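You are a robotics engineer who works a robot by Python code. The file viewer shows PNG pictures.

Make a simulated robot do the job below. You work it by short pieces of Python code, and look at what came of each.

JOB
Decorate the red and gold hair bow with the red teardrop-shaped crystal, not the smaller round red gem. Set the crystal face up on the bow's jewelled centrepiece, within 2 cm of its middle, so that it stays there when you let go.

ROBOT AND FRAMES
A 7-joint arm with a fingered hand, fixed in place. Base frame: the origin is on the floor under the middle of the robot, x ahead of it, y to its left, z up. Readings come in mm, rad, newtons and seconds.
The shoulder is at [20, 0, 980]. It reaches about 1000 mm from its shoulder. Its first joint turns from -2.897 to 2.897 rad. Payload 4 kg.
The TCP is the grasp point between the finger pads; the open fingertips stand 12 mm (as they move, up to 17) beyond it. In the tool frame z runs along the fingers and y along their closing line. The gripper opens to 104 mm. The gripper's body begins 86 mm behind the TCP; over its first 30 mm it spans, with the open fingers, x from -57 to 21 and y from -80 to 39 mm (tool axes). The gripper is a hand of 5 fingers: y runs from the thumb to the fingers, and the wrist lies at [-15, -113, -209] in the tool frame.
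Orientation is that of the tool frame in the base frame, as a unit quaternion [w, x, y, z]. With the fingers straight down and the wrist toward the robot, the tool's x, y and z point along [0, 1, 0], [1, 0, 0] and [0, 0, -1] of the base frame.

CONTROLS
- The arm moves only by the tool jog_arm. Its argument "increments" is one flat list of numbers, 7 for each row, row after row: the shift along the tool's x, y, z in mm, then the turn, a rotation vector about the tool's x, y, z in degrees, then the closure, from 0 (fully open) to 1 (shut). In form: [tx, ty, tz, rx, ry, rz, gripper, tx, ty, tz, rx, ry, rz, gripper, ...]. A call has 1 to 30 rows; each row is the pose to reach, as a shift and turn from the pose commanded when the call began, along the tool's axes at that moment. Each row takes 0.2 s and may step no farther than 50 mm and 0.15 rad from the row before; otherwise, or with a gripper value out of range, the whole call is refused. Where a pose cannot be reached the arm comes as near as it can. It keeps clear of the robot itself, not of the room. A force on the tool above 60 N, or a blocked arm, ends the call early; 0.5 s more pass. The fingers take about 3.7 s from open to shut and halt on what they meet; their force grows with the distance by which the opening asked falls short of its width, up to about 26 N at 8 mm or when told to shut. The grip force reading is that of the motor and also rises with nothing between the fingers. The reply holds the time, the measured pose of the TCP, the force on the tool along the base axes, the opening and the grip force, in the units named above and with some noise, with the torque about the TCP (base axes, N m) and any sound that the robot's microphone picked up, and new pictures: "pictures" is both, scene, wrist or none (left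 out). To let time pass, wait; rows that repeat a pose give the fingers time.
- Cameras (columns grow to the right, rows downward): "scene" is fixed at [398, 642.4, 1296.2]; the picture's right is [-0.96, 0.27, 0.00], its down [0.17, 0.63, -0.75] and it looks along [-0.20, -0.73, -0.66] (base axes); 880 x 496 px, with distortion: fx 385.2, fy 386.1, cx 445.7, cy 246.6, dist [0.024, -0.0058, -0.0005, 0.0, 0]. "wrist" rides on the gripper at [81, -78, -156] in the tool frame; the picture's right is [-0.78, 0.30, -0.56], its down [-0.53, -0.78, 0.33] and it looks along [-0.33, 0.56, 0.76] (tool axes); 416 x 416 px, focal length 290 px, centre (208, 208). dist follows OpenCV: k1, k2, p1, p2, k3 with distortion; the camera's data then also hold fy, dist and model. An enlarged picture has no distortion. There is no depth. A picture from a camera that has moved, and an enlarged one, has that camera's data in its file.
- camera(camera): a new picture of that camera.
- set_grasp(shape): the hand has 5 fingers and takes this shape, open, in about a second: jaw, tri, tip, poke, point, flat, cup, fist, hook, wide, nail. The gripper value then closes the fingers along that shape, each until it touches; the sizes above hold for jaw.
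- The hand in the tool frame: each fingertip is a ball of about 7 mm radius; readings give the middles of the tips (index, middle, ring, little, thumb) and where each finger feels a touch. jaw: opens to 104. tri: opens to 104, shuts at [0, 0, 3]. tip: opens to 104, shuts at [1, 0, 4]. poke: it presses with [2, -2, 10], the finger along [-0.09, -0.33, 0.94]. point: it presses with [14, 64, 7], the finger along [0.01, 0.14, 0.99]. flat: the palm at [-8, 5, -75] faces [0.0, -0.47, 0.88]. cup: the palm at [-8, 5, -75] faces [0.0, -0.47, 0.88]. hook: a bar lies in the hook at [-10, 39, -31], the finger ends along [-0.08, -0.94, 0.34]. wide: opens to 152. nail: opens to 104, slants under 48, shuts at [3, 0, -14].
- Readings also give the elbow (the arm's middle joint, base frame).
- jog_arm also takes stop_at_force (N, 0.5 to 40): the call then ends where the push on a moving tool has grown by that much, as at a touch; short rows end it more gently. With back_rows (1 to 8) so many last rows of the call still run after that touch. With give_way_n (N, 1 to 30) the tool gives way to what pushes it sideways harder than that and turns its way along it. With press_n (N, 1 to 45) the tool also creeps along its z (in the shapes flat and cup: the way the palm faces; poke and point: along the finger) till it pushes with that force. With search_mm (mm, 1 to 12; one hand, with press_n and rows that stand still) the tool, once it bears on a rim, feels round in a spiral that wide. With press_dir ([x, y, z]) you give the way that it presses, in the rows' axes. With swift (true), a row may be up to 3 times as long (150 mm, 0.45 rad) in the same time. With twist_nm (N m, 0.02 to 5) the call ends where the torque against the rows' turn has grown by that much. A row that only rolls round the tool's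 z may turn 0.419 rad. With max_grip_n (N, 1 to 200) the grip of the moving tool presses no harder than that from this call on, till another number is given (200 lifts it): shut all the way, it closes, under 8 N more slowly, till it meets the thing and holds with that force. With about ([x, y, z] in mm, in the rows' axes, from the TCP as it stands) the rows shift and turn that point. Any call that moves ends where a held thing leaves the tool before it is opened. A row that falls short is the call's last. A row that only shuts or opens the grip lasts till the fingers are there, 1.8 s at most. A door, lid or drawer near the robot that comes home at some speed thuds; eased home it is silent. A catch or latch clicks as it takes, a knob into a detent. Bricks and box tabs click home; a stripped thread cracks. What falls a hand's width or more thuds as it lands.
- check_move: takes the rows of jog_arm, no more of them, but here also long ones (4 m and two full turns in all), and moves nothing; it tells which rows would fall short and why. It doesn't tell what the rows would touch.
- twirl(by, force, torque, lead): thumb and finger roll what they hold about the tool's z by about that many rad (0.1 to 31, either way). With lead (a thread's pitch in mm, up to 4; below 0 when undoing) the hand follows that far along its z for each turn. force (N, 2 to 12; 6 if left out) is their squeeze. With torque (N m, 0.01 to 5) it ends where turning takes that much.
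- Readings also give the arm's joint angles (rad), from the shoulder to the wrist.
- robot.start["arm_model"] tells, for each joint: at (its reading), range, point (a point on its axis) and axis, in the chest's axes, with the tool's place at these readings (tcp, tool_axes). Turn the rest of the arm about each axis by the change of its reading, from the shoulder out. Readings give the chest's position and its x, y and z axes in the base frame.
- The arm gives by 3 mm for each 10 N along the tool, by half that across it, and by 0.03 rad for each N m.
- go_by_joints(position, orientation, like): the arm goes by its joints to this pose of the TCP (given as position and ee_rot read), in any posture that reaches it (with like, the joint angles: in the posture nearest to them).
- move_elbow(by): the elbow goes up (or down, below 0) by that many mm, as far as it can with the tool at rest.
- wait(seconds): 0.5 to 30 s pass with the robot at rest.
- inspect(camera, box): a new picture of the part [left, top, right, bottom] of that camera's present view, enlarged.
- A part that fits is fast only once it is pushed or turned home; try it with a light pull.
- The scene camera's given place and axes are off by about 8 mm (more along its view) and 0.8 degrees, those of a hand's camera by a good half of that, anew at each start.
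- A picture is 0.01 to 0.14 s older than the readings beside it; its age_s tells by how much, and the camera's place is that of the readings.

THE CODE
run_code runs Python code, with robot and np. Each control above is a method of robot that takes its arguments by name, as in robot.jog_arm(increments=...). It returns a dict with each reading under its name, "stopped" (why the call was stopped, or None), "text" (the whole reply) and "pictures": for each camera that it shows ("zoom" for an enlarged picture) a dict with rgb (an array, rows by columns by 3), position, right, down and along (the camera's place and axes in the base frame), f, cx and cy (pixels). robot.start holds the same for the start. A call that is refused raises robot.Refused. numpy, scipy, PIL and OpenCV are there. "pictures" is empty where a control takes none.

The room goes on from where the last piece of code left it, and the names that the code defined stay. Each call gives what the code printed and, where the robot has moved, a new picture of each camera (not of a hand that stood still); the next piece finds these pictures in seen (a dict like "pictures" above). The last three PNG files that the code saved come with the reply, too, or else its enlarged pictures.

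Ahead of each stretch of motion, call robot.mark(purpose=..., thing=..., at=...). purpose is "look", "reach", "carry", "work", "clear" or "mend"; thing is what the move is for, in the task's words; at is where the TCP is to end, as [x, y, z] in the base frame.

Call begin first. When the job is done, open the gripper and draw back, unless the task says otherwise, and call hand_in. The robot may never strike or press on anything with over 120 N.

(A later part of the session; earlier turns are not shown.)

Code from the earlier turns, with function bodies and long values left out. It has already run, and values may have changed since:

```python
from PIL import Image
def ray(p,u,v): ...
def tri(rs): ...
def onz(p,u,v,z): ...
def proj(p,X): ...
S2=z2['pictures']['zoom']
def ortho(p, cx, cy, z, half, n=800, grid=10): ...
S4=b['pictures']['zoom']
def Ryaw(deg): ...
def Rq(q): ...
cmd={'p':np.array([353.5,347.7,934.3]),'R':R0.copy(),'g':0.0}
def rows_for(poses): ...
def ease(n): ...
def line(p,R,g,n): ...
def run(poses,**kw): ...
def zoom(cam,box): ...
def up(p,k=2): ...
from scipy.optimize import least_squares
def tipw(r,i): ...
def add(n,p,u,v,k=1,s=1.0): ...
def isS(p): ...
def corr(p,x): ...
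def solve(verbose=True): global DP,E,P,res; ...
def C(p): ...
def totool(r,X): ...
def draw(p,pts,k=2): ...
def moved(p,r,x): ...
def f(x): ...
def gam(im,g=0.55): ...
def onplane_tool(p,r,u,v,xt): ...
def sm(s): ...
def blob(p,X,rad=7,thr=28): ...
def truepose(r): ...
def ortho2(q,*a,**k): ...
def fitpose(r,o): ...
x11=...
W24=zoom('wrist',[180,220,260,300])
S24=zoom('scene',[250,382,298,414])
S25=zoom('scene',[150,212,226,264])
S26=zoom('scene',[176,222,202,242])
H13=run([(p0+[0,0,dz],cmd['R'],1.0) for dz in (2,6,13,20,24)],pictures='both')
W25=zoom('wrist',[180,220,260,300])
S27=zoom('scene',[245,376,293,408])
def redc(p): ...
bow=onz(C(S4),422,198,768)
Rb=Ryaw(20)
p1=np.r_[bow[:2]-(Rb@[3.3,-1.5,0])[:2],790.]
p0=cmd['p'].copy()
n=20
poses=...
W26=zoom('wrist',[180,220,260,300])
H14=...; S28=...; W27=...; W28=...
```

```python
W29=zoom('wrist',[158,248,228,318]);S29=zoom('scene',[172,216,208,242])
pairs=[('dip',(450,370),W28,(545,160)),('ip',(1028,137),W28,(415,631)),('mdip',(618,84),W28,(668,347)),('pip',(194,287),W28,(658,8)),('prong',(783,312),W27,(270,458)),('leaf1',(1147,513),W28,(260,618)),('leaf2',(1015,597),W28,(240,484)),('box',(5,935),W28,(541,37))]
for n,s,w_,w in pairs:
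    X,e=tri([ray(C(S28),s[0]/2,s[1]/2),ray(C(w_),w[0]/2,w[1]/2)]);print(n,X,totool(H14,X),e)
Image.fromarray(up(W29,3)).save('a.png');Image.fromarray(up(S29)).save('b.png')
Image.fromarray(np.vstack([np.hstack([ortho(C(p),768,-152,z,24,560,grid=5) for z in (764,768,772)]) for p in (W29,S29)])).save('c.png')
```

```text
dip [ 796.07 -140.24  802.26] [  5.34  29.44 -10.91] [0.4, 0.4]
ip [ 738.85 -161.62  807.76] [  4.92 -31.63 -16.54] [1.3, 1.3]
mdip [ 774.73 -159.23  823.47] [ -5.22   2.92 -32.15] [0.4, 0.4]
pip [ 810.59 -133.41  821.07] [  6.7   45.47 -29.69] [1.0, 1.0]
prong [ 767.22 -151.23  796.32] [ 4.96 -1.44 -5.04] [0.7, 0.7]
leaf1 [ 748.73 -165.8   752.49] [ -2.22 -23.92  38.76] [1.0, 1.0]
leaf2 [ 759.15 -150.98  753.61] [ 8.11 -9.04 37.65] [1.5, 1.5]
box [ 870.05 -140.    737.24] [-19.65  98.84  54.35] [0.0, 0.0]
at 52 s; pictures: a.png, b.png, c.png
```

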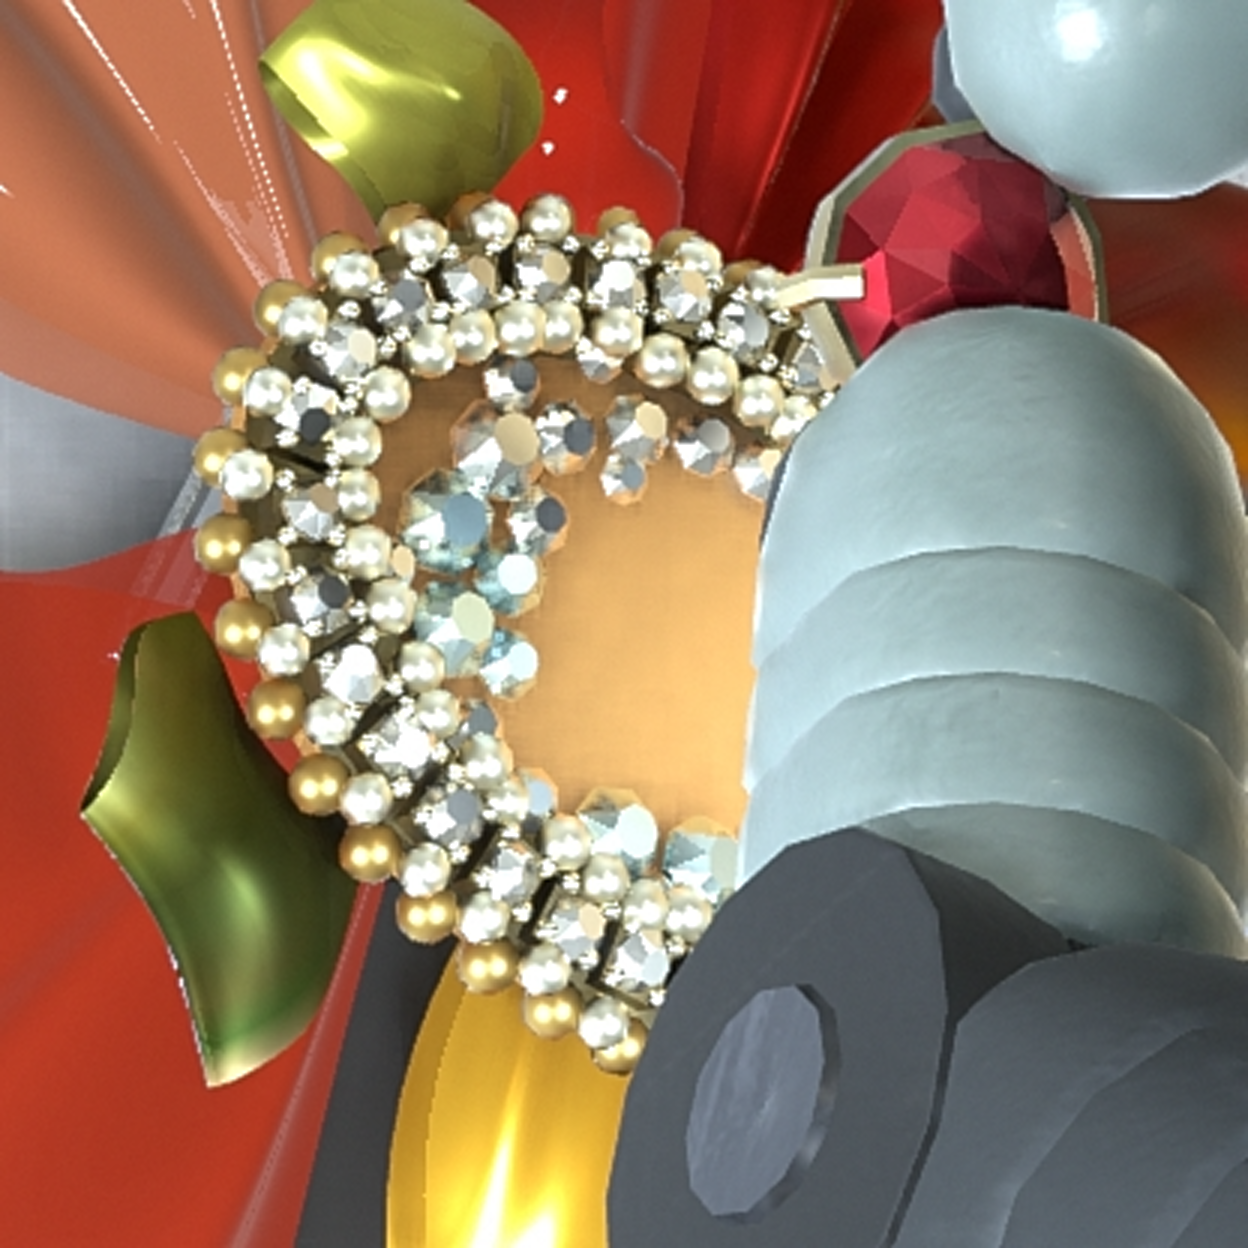

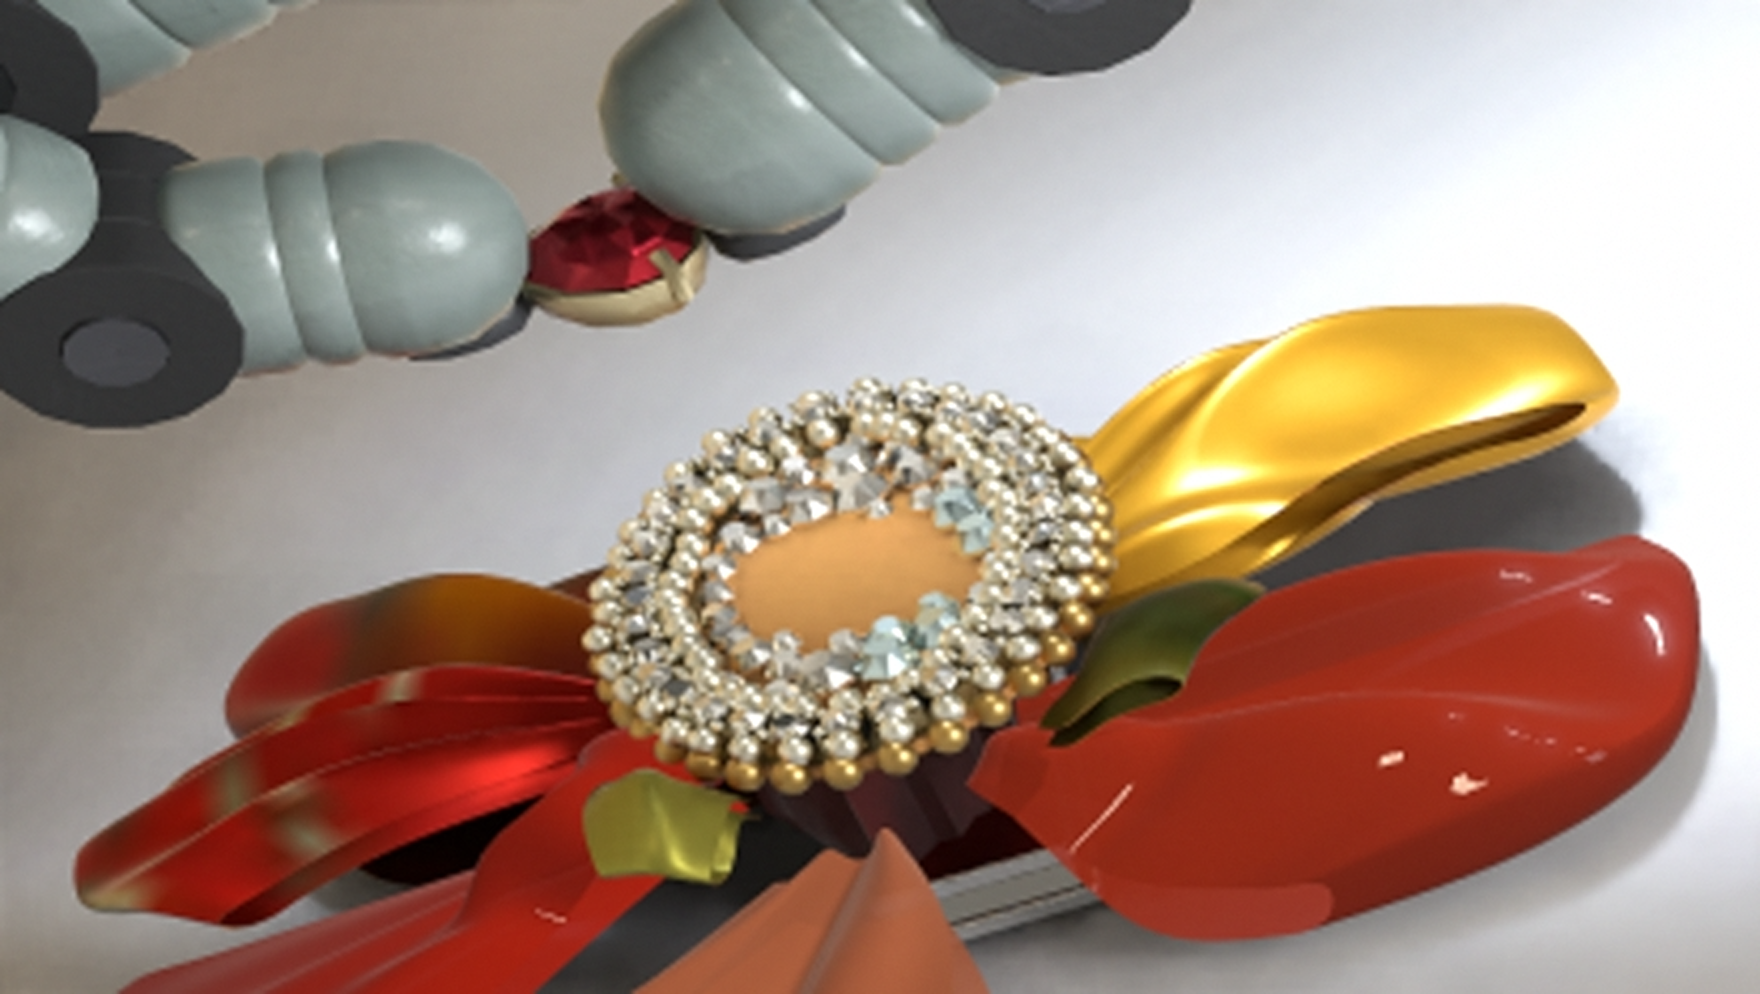

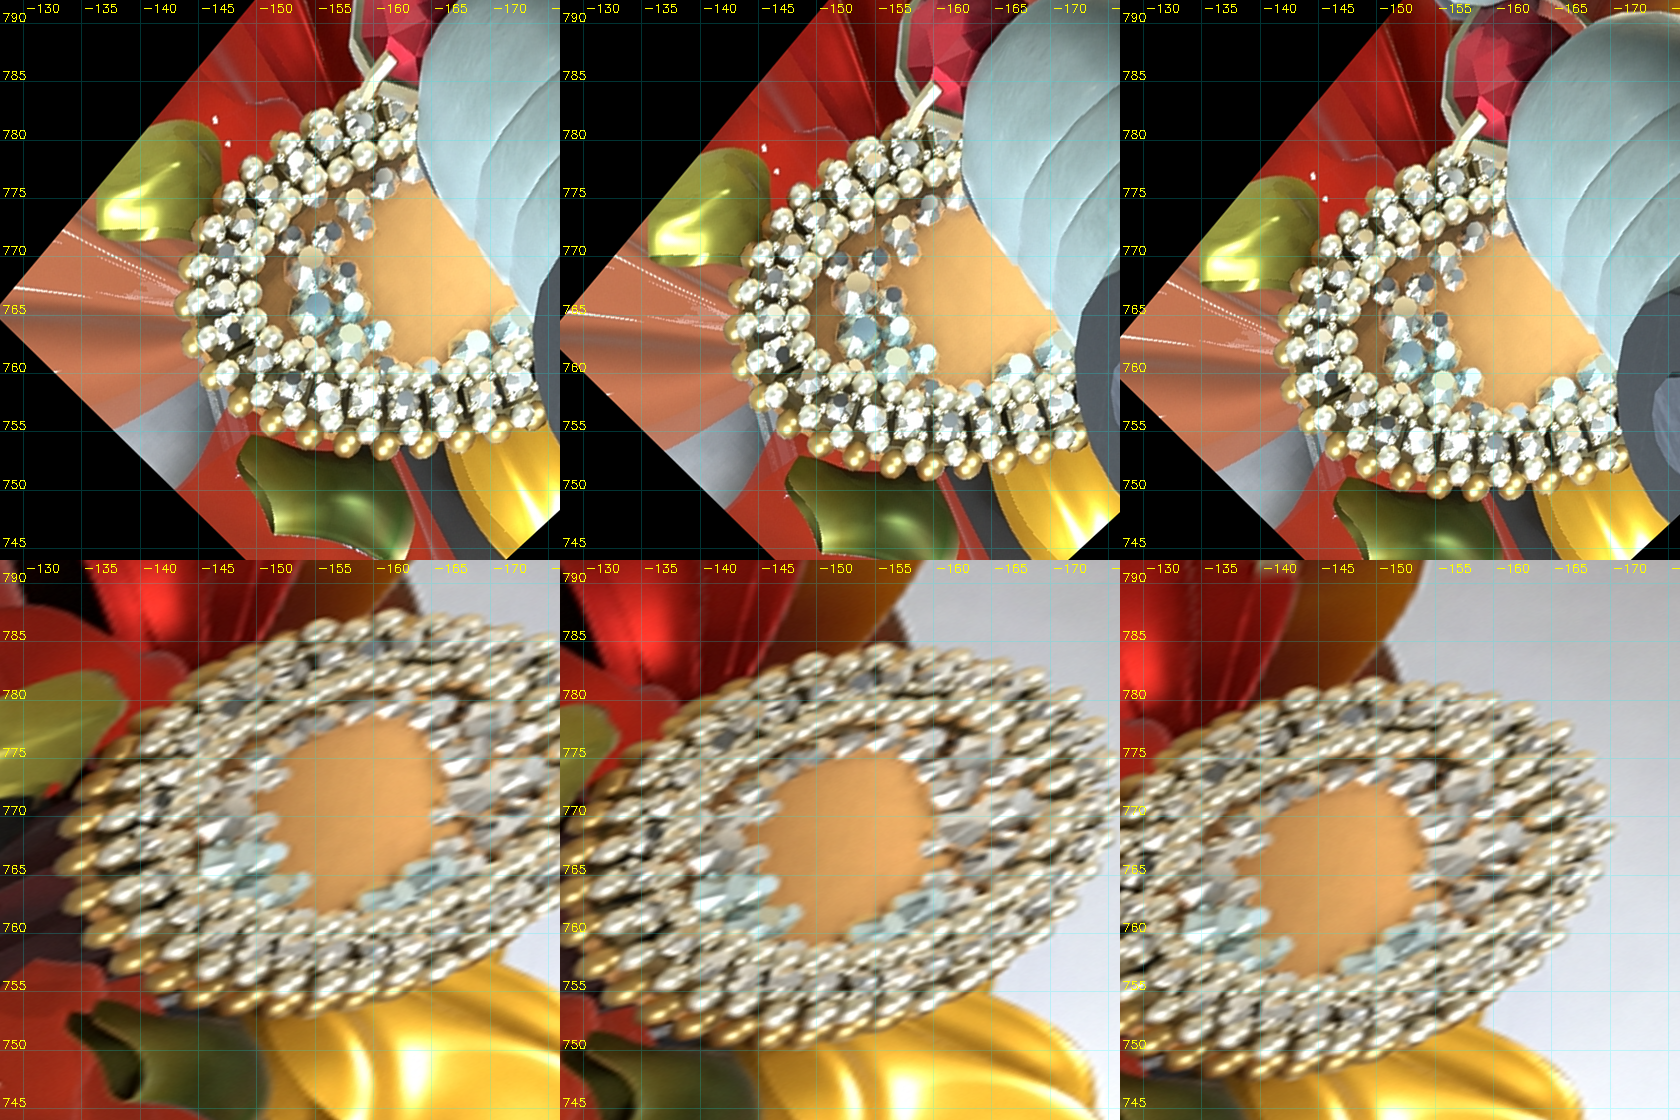

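```python
X,e=tri([ray(moved(W25,H13,x11),272/2,457/2),ray(C(S27),474,236)]);print('prong in tool after lift',totool(H13,X-x11[:3]),e)
kn={'dip':7.7,'ip':9.3,'pip':9.5,'prong':8.8}
def CS(p,d):
    q=C(p);q['position']=q['position']+d[0]*q['right']+d[1]*q['down'];return q
def f(d):
    r=[]
    for n,s,w_,w in pairs:
        if n in kn:
            Xt=onplane_tool(w_,H14,w[0]/2,w[1]/2,kn[n]);X=np.array(H14['position'])+Rq(H14['ee_rot'])@Xt
            r+=list(proj(CS(S28,d),X)-np.array(s)/2)
    return r
s_=least_squares(f,[0,0]);dS=s_.x;print(dS,s_.fun)
for n,s,w_,w in pairs:
    X,e=tri([ray(CS(S28,dS),s[0]/2,s[1]/2),ray(C(w_),w[0]/2,w[1]/2)]);print(n,X,totool(H14,X),e)
def T(w,s): return tri([ray(C(W29),w[0]/3,w[1]/3),ray(CS(S29,dS),s[0]/2,s[1]/2)])
for n,w,s in [('A',(517,575),(890,625)),('B',(518,660),(935,601)),('D',(549,514),(843,636)),('E',(630,475),(783,638)),('F',(632,830),(975,520)),('G',(722,865),(955,495))]:print(n,T(w,s))
wb=[(408,228),(338,258),(282,305),(238,375),(220,455),(222,542),(240,628),(277,708),(317,785),(370,852),(428,912),(488,965),(552,1013),(618,1047)]
sb=[(703,765),(741,773),(792,775),(843,770),(898,758),(947,736),(992,708),(1030,678),(1058,648),(1078,615),(1092,585),(1100,555)]
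for k in(-1,0,1,2):
    o=[T(wb[i+k],sb[i]) for i in range(1,12)];print(k,[e[0] for X,e in o]);print(np.array([X for X,e in o]).T)
```

```text
prong in tool after lift [ 8.87 -2.73 -9.96] [0.3, 0.3]
[ 3.29 -3.68] [-3.31  3.42 -1.03 -4.69  6.66  6.   -2.56 -5.08]
dip [ 791.19 -138.88  807.16] [  8.28  25.34 -15.83] [0.1, 0.1]
ip [ 734.82 -159.38  813.13] [  8.39 -34.64 -21.94] [0.1, 0.1]
mdip [ 769.34 -156.5   829.09] [ -0.82  -1.19 -37.79] [0.2, 0.2]
pip [ 805.49 -132.3   825.53] [  9.48  41.06 -34.17] [0.8, 0.8]
prong [ 762.76 -149.45  801.59] [  8.14  -5.02 -10.33] [0.3, 0.3]
leaf1 [ 745.2  -164.36  757.45] [  0.33 -26.73  33.78] [0.6, 0.6]
leaf2 [ 755.52 -149.88  758.47] [ 10.37 -12.06  32.77] [0.1, 0.1]
box [ 865.05 -139.1   741.97] [-17.11  94.47  49.6 ] [0.4, 0.4]
A (array([ 766.07, -158.72,  762.91]), [0.5, 0.5])
B (array([ 763.75, -161.09,  762.72]), [0.6, 0.6])
D (array([ 768.85, -158.04,  763.06]), [0.5, 0.5])
E (array([ 773.17, -159.75,  762.5 ]), [0.4, 0.4])
F (array([ 762.28, -168.89,  763.69]), [0.5, 0.5])
G (array([ 764.44, -172.88,  763.36]), [0.5, 0.5])
-1 [0.4, 0.4, 0.5, 0.4, 0.4, 0.5, 0.5, 0.6, 0.5, 0.6, 0.6]
[[ 773.57  770.13  766.86  763.57  760.76  758.37  756.51  755.46  754.56
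   754.33  754.4 ]
 [-146.22 -144.92 -144.56 -145.24 -146.9  -149.3  -152.13 -155.4  -158.54
  -161.9  -165.21]
 [ 761.1   761.2   761.2   760.99  761.02  761.1   761.16  761.08  761.41
   761.46  761.63]]
0 [1.0, 1.0, 1.1, 1.0, 0.8, 0.6, 0.2, 0.1, 0.2, 0.4, 0.5]
[[ 771.58  768.61  765.72  763.17  760.91  758.95  757.63  756.67  756.15
   756.08  756.23]
 [-144.8  -144.56 -145.36 -147.26 -149.84 -152.78 -156.15 -159.48 -162.85
  -166.25 -169.48]
 [ 761.57  760.95  760.13  759.17  758.64  758.43  758.23  758.13  758.39
   758.47  758.74]]
1 [2.4, 2.6, 2.5, 2.2, 1.9, 1.3, 0.9, 0.4, 0.0, 0.3, 0.6]
[[ 770.01  767.41  765.27  763.29  761.49  760.08  758.86  758.29  757.94
   757.96  758.26]
 [-144.4  -145.32 -147.34 -150.19 -153.34 -156.85 -160.29 -163.87 -167.28
  -170.62 -173.93]
 [ 761.4   759.96  758.38  756.83  755.97  755.46  755.24  755.05  755.34
   755.5   755.76]]
2 [4.0, 4.0, 3.8, 3.3, 2.6, 2.0, 1.3, 0.7, 0.1, 0.3, 0.9]
[[ 768.76  766.92  765.36  763.85  762.63  761.32  760.51  760.12  759.86
   760.03  760.41]
 [-145.1  -147.25 -150.24 -153.7  -157.44 -161.04 -164.75 -168.39 -171.72
  -175.14 -178.12]
 [ 760.49  758.28  756.09  754.18  752.98  752.44  752.11  751.93  752.31
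   752.45  753.01]]
at 52 s; pictures: none, as the robot has not moved
```

```python
print(W27['position'],W28['position'],W29['position'],H14['pictures']['wrist']['position'])
print('prong',T((858,282),(657,255)))
Image.fromarray(np.vstack([np.hstack([ortho(q,770,-165,761.4,16,700,grid=5) for q in (C(W29),CS(S29,dS))]),np.hstack([ortho(q,767,-153,800.6,16,700,grid=5) for q in (C(W29),CS(S29,dS))])])).save('c.png')
```

```text
[ 668.9 -105.6  946.3] [ 668.9 -105.6  946.3] [ 668.9 -105.6  946.3] [ 668.9 -105.6  946.3]
prong (array([ 763.03, -149.48,  801.49]), [0.3, 0.3])
at 52 s; pictures: c.png
```

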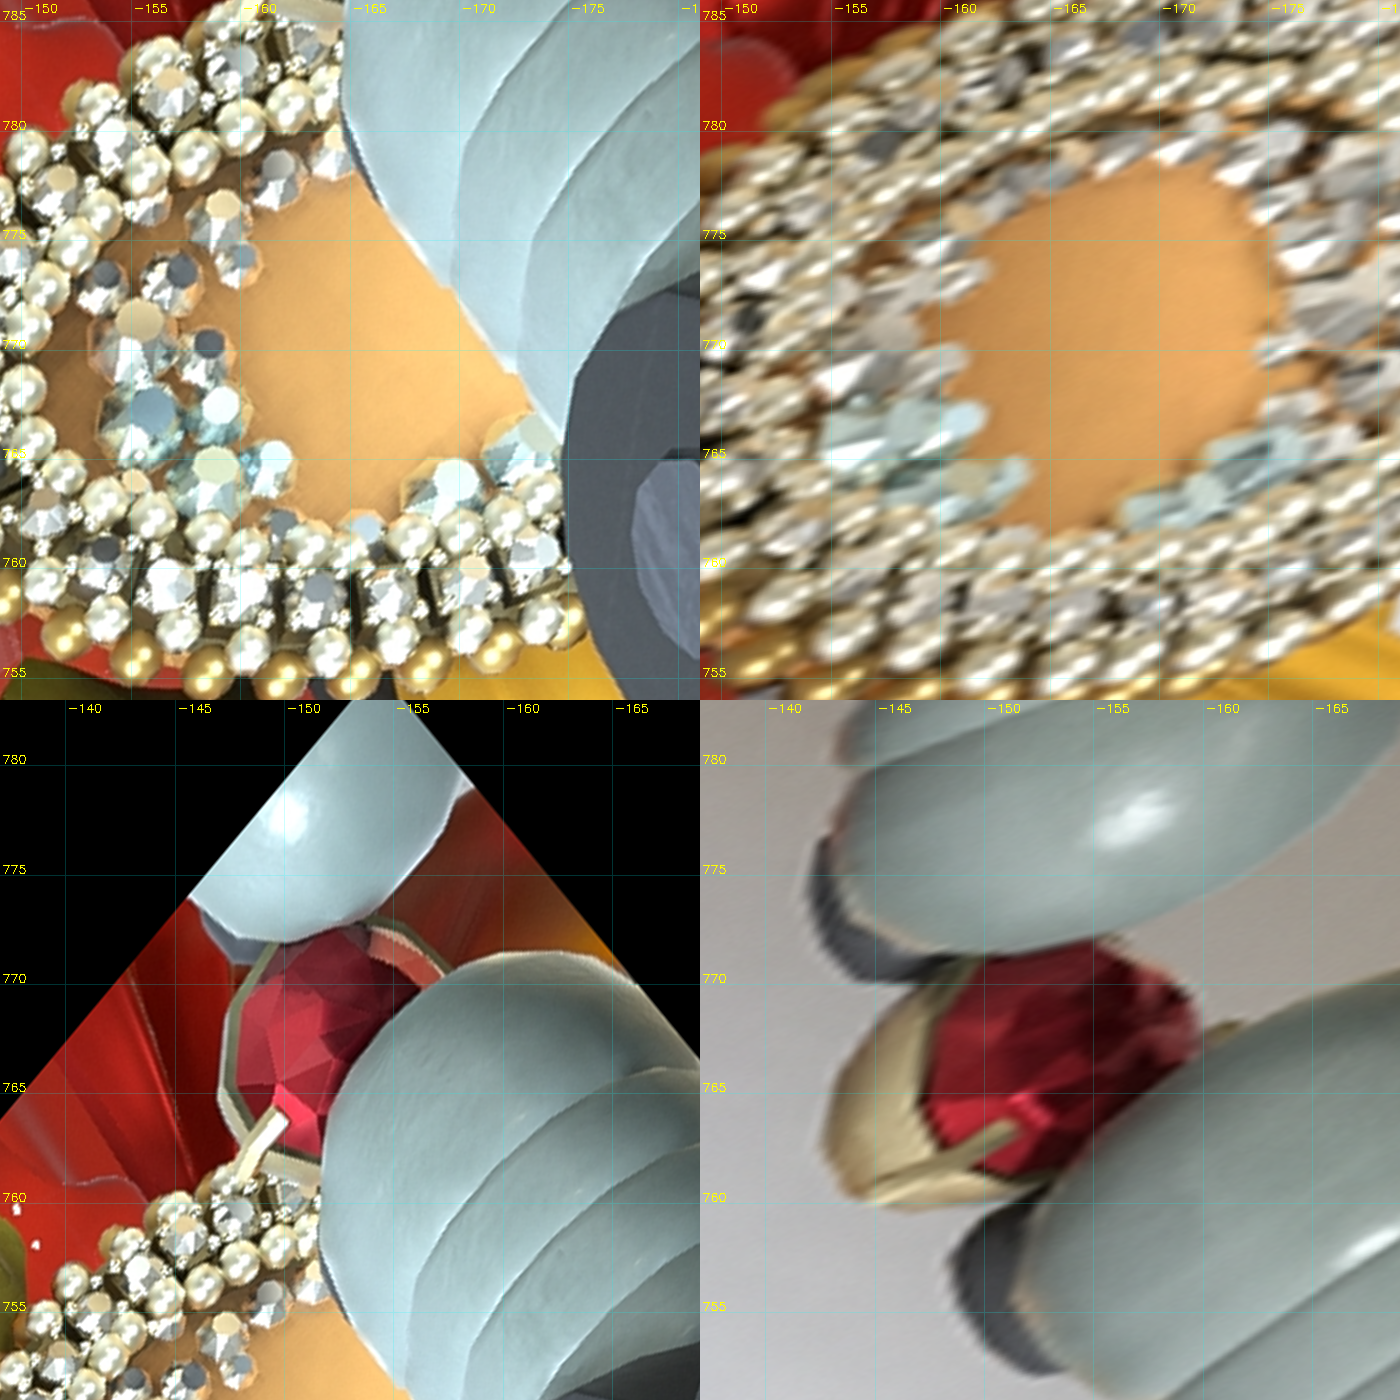

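```python
tg=cmd['p']+[3.5,-13.6,-33]
robot.mark(purpose='carry',thing='red teardrop-shaped crystal',at=[float(v) for v in tg])
p0=cmd['p'].copy();n=8
H15=run([(p0+np.array([3.5*sm(i/6),-13.6*sm(i/6),-28*sm(i/n)]),cmd['R'],1.0) for i in range(1,n+1)],pictures='both')
W30=zoom('wrist',[165,220,255,310]);S30=zoom('scene',[172,216,208,242])
Image.fromarray(up(W30,3)).save('a.png');Image.fromarray(up(S30)).save('b.png')
```

```text
t: 54.1
position: [773.5, -167.7, 763.6]
ee_rot: [0.002, 0.572, 0.82, 0.0]
force: [0.1, -0.4, 0.6]
wrist_torque: [-0.01, -0.02, 0.03]
finger_gap: 5.1
finger_force: 3.7
shape: nail
fingertips: [[3.8, 9.1, -13.6], [-9.7, -4.7, -54.4], [-24.4, -6.1, -60.9], [-35.7, -6.5, -66.5], [3.7, -11.6, -14.8]]
touch: [[3.7, 4.2, -8.3], -, -, -, [1.9, -6.3, -7.3]]
joint angles: [0.667, 1.3, 0.902, 0.878, -0.593, 0.681, -0.522]
elbow: [306.0, -224.8, 1082.7]
joints allow a turn about the tool's z of: [1.92, -0.524]
chest position: [0.6, 0.3, 979.8]
chest axes: [[1.0, 0.0, 0.0], [0.0, 1.0, 0.0], [0.0, 0.0, 1.0]]
at 54 s; pictures: scene, wrist, a.png, b.png
```

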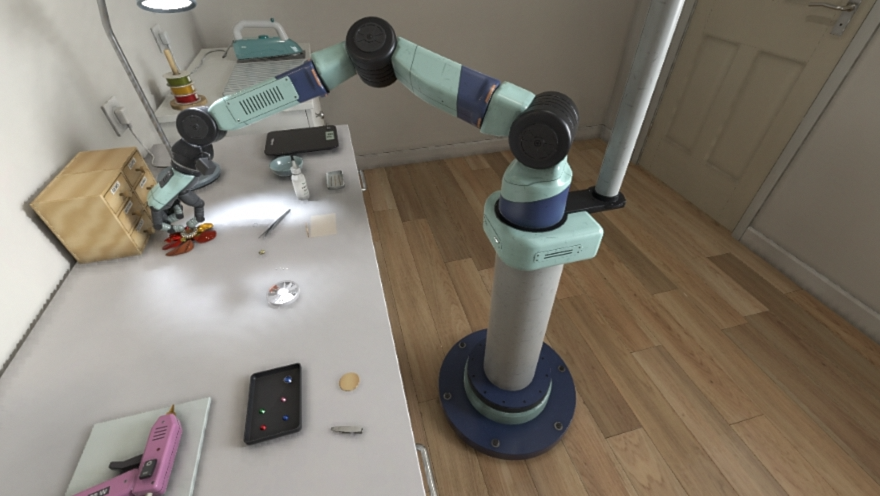

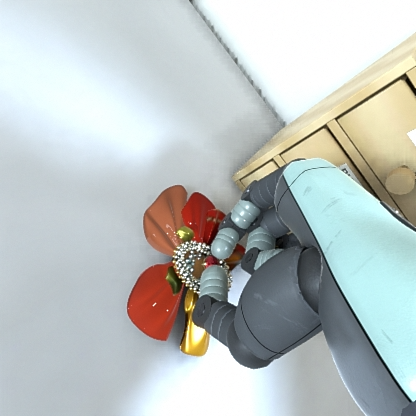

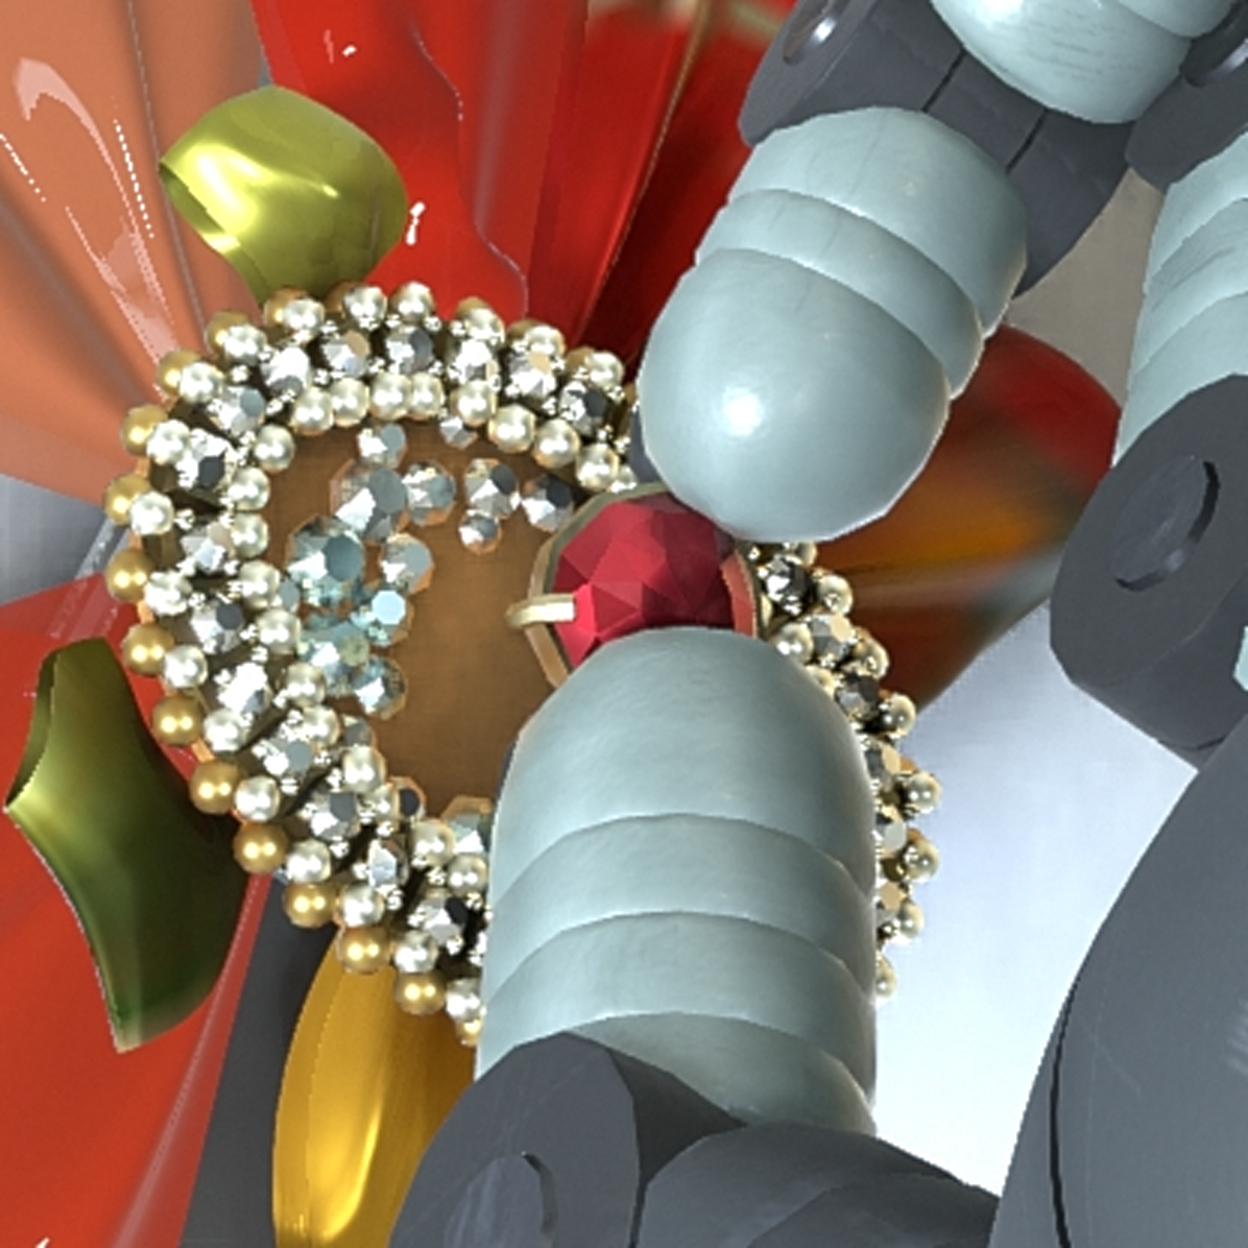

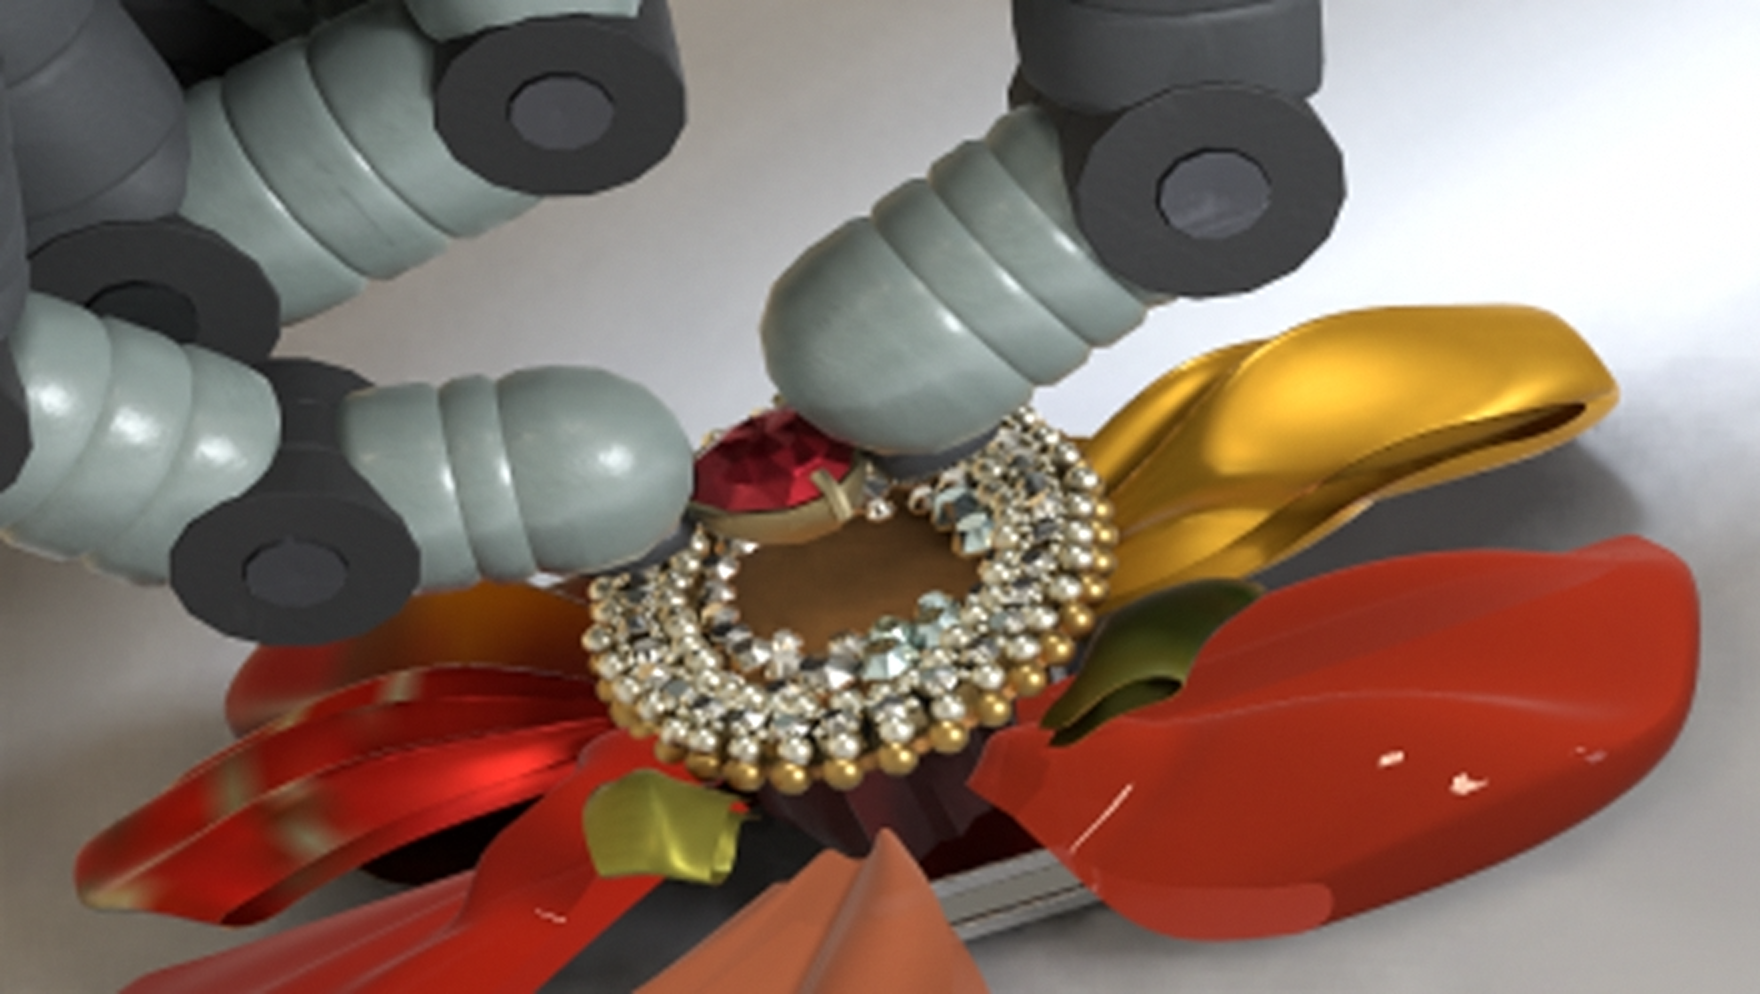

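```python
B={'A':T((517,575),(890,625))[0],'D':T((549,514),(843,636))[0],'b1':T((222,542),(947,736))[0],'b2':T((428,912),(1100,555))[0],'b3':T((338,258),(792,775))[0],'b4':T((277,708),(1058,648))[0]}
B['b1']=T((222,542),(992,708))[0]
def rel(W,S,ws,pw,ps,r):
    # wrist pose from the bow's stones (first-view rays), then the prong from both cameras
    ref={'A':(517,575),'b1':(222,542),'b2':(428,912),'b4':(277,708)}
    o=[(W,onz(C(W29),ref[n][0]/3,ref[n][1]/3,B[n][2]),np.array(u)/3,1) for n,u in ws.items()]
    x=fitpose(r,o);X,e=tri([ray(moved(W,r,x),pw[0]/3,pw[1]/3),ray(CS(S,dS),ps[0]/2,ps[1]/2)])
    c=np.array([766.8,-153.2,796.6])+X-[763.03,-149.48,801.49];print('prong',X,e,'crystal base',c,'to seat',np.array([770.3,-166.8,761.4])-c)
rel(W30,S30,{'A':(390,606),'b1':(131,575),'b2':(311,903),'b4':(178,719)},(571,606),(821,475),H15)
```

```text
offset [ 1.27 -0.38  0.3  -0.01  0.01 -0.  ] cost 1.2 true [ 774.77 -168.08  763.9 ]
prong [ 766.42 -161.54  774.26] [0.5, 0.5] crystal base [ 770.19 -165.26  769.37] to seat [ 0.11 -1.54 -7.97]
at 54 s; pictures: none, as the robot has not moved
```

```python
p0=cmd['p'].copy()
H16=run([(p0+np.array([0,-1.3*min(1,dz/4),-dz]),cmd['R'],1.0) for dz in (1.2,2.8,4,4.8,5.5,6.1,6.7,7.3,7.9,8.4)],pictures='both',stop_at_force=1.5)
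W31=zoom('wrist',[165,220,255,310]);S31=zoom('scene',[172,216,208,242])
Image.fromarray(up(W31,3)).save('a.png');Image.fromarray(up(S31)).save('b.png')
```

```text
t: 56.5
position: [772.4, -170.1, 756.5]
ee_rot: [0.002, 0.572, 0.82, 0.0]
force: [0.4, 0.5, 0.7]
wrist_torque: [0.06, 0.0, -0.01]
finger_gap: 5.4
finger_force: 3.5
shape: nail
fingertips: [[3.8, 9.1, -13.6], [-9.7, -4.7, -54.4], [-24.4, -6.1, -60.9], [-35.7, -6.5, -66.5], [3.7, -11.6, -14.8]]
touch: [[2.6, 4.4, -7.7], -, -, -, [1.2, -6.5, -8.3]]
joint angles: [0.667, 1.311, 0.901, 0.876, -0.593, 0.675, -0.531]
elbow: [307.9, -225.2, 1077.3]
joints allow a turn about the tool's z of: [1.92, -0.524]
chest position: [0.6, 0.3, 979.8]
chest axes: [[1.0, 0.0, 0.0], [0.0, 1.0, 0.0], [0.0, 0.0, 1.0]]
stopped in row 10: the force on the tool changed by as much as was asked; the commanded pose now lies on the row's line, as far along as the tool got
at 57 s; pictures: scene, wrist, a.png, b.png
```

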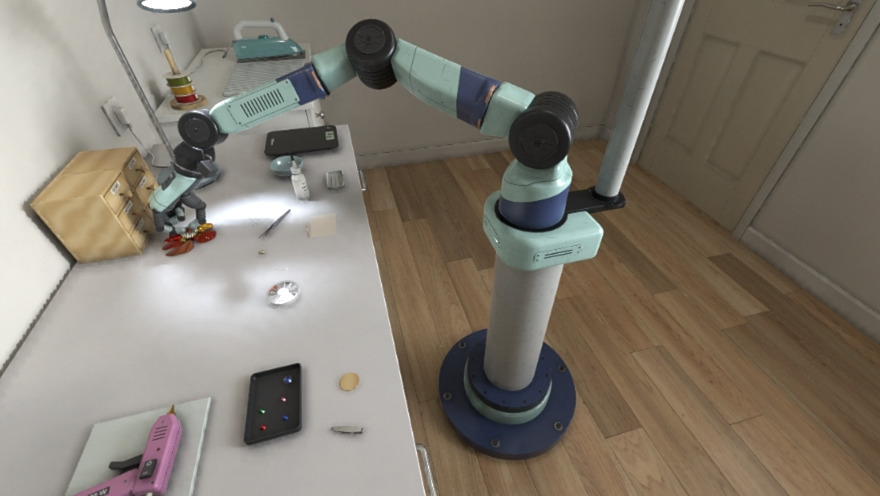

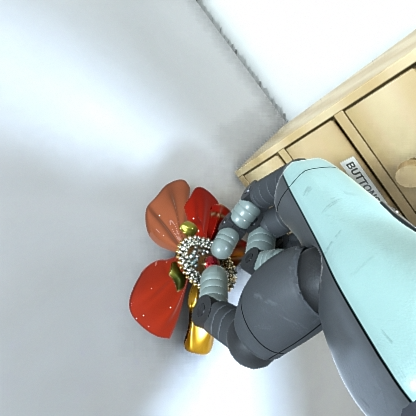

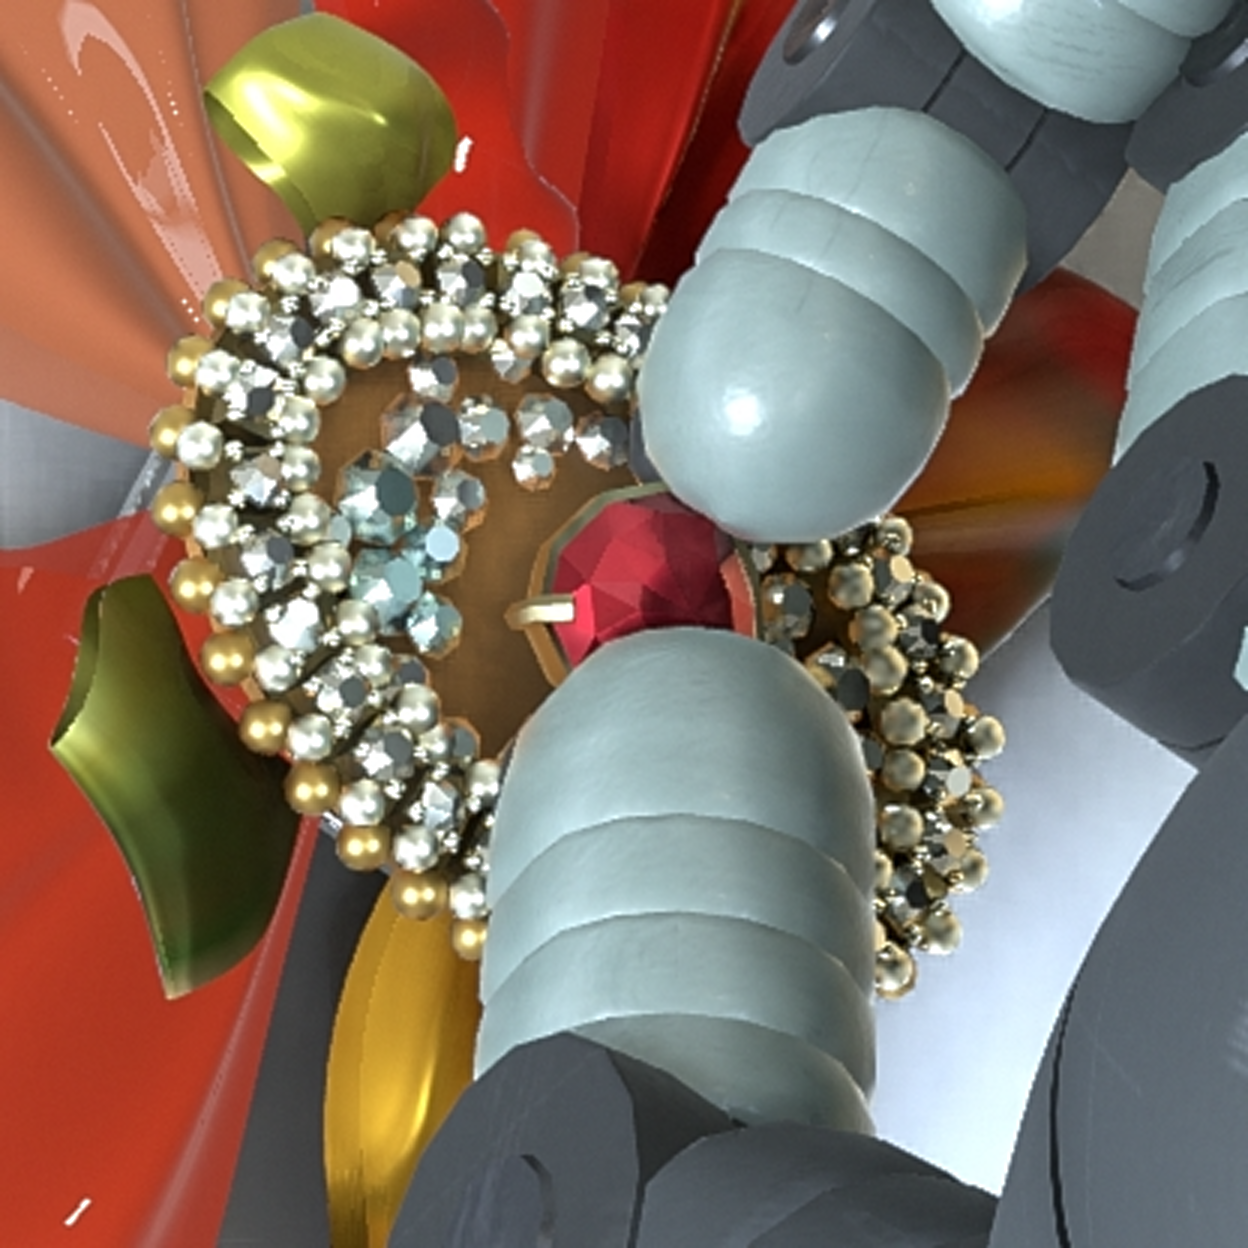

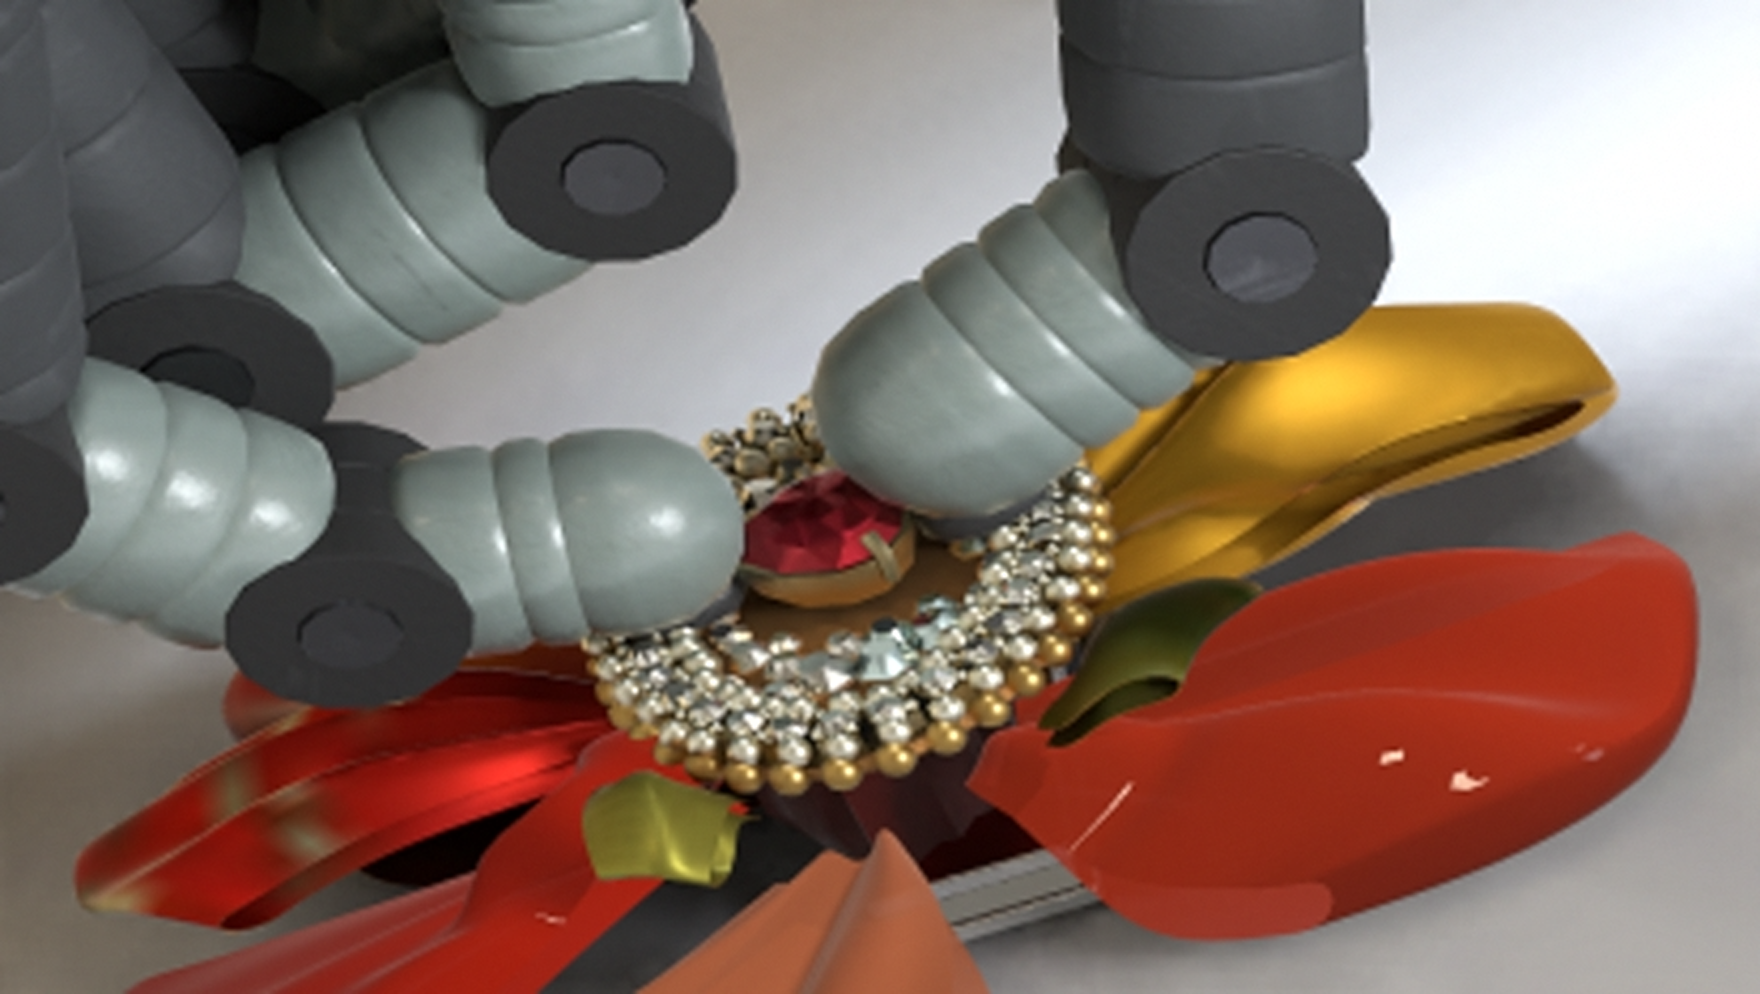

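```python
rel(W31,S31,{'A':(443,543),'b1':(178,507),'b2':(363,846),'b4':(228,659)},(571,606),(871,539),H16)
cmd['p']=p0+[0,-1.3,-6.8]
robot.mark(purpose='clear',thing='red teardrop-shaped crystal',at=[640,-120,830])
H17=run([(cmd['p'],cmd['R'],0.84)],pictures='both')
W32=zoom('wrist',[165,220,255,310]);S32=zoom('scene',[172,216,208,242])
Image.fromarray(up(W32,2)).save('a.png');Image.fromarray(up(S32)).save('b.png')
```

```text
offset [ 0.7  -0.17 -1.38 -0.02  0.01  0.01] cost 1.2 true [ 773.1  -170.27  755.12]
prong [ 766.56 -163.61  767.04] [0.5, 0.5] crystal base [ 770.33 -167.33  762.15] to seat [-0.03  0.53 -0.75]
t: 57.5
position: [772.4, -170.1, 756.5]
ee_rot: [0.002, 0.572, 0.82, 0.0]
force: [-0.2, -0.2, 0.2]
mean force: [-0.17, -0.2, 0.36]
wrist_torque: [-0.02, -0.02, 0.03]
finger_gap: 14.6
finger_force: 0.0
shape: nail
fingertips: [[2.7, 14.3, -14.3], [-9.7, -4.7, -54.4], [-24.4, -6.1, -60.9], [-35.7, -6.5, -66.5], [1.9, -16.3, -14.8]]
joint angles: [0.667, 1.311, 0.901, 0.876, -0.593, 0.675, -0.531]
elbow: [307.9, -225.2, 1077.3]
joints allow a turn about the tool's z of: [1.92, -0.524]
chest position: [0.6, 0.3, 979.8]
chest axes: [[1.0, 0.0, 0.0], [0.0, 1.0, 0.0], [0.0, 0.0, 1.0]]
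at 58 s; pictures: scene, wrist, a.png, b.png
```

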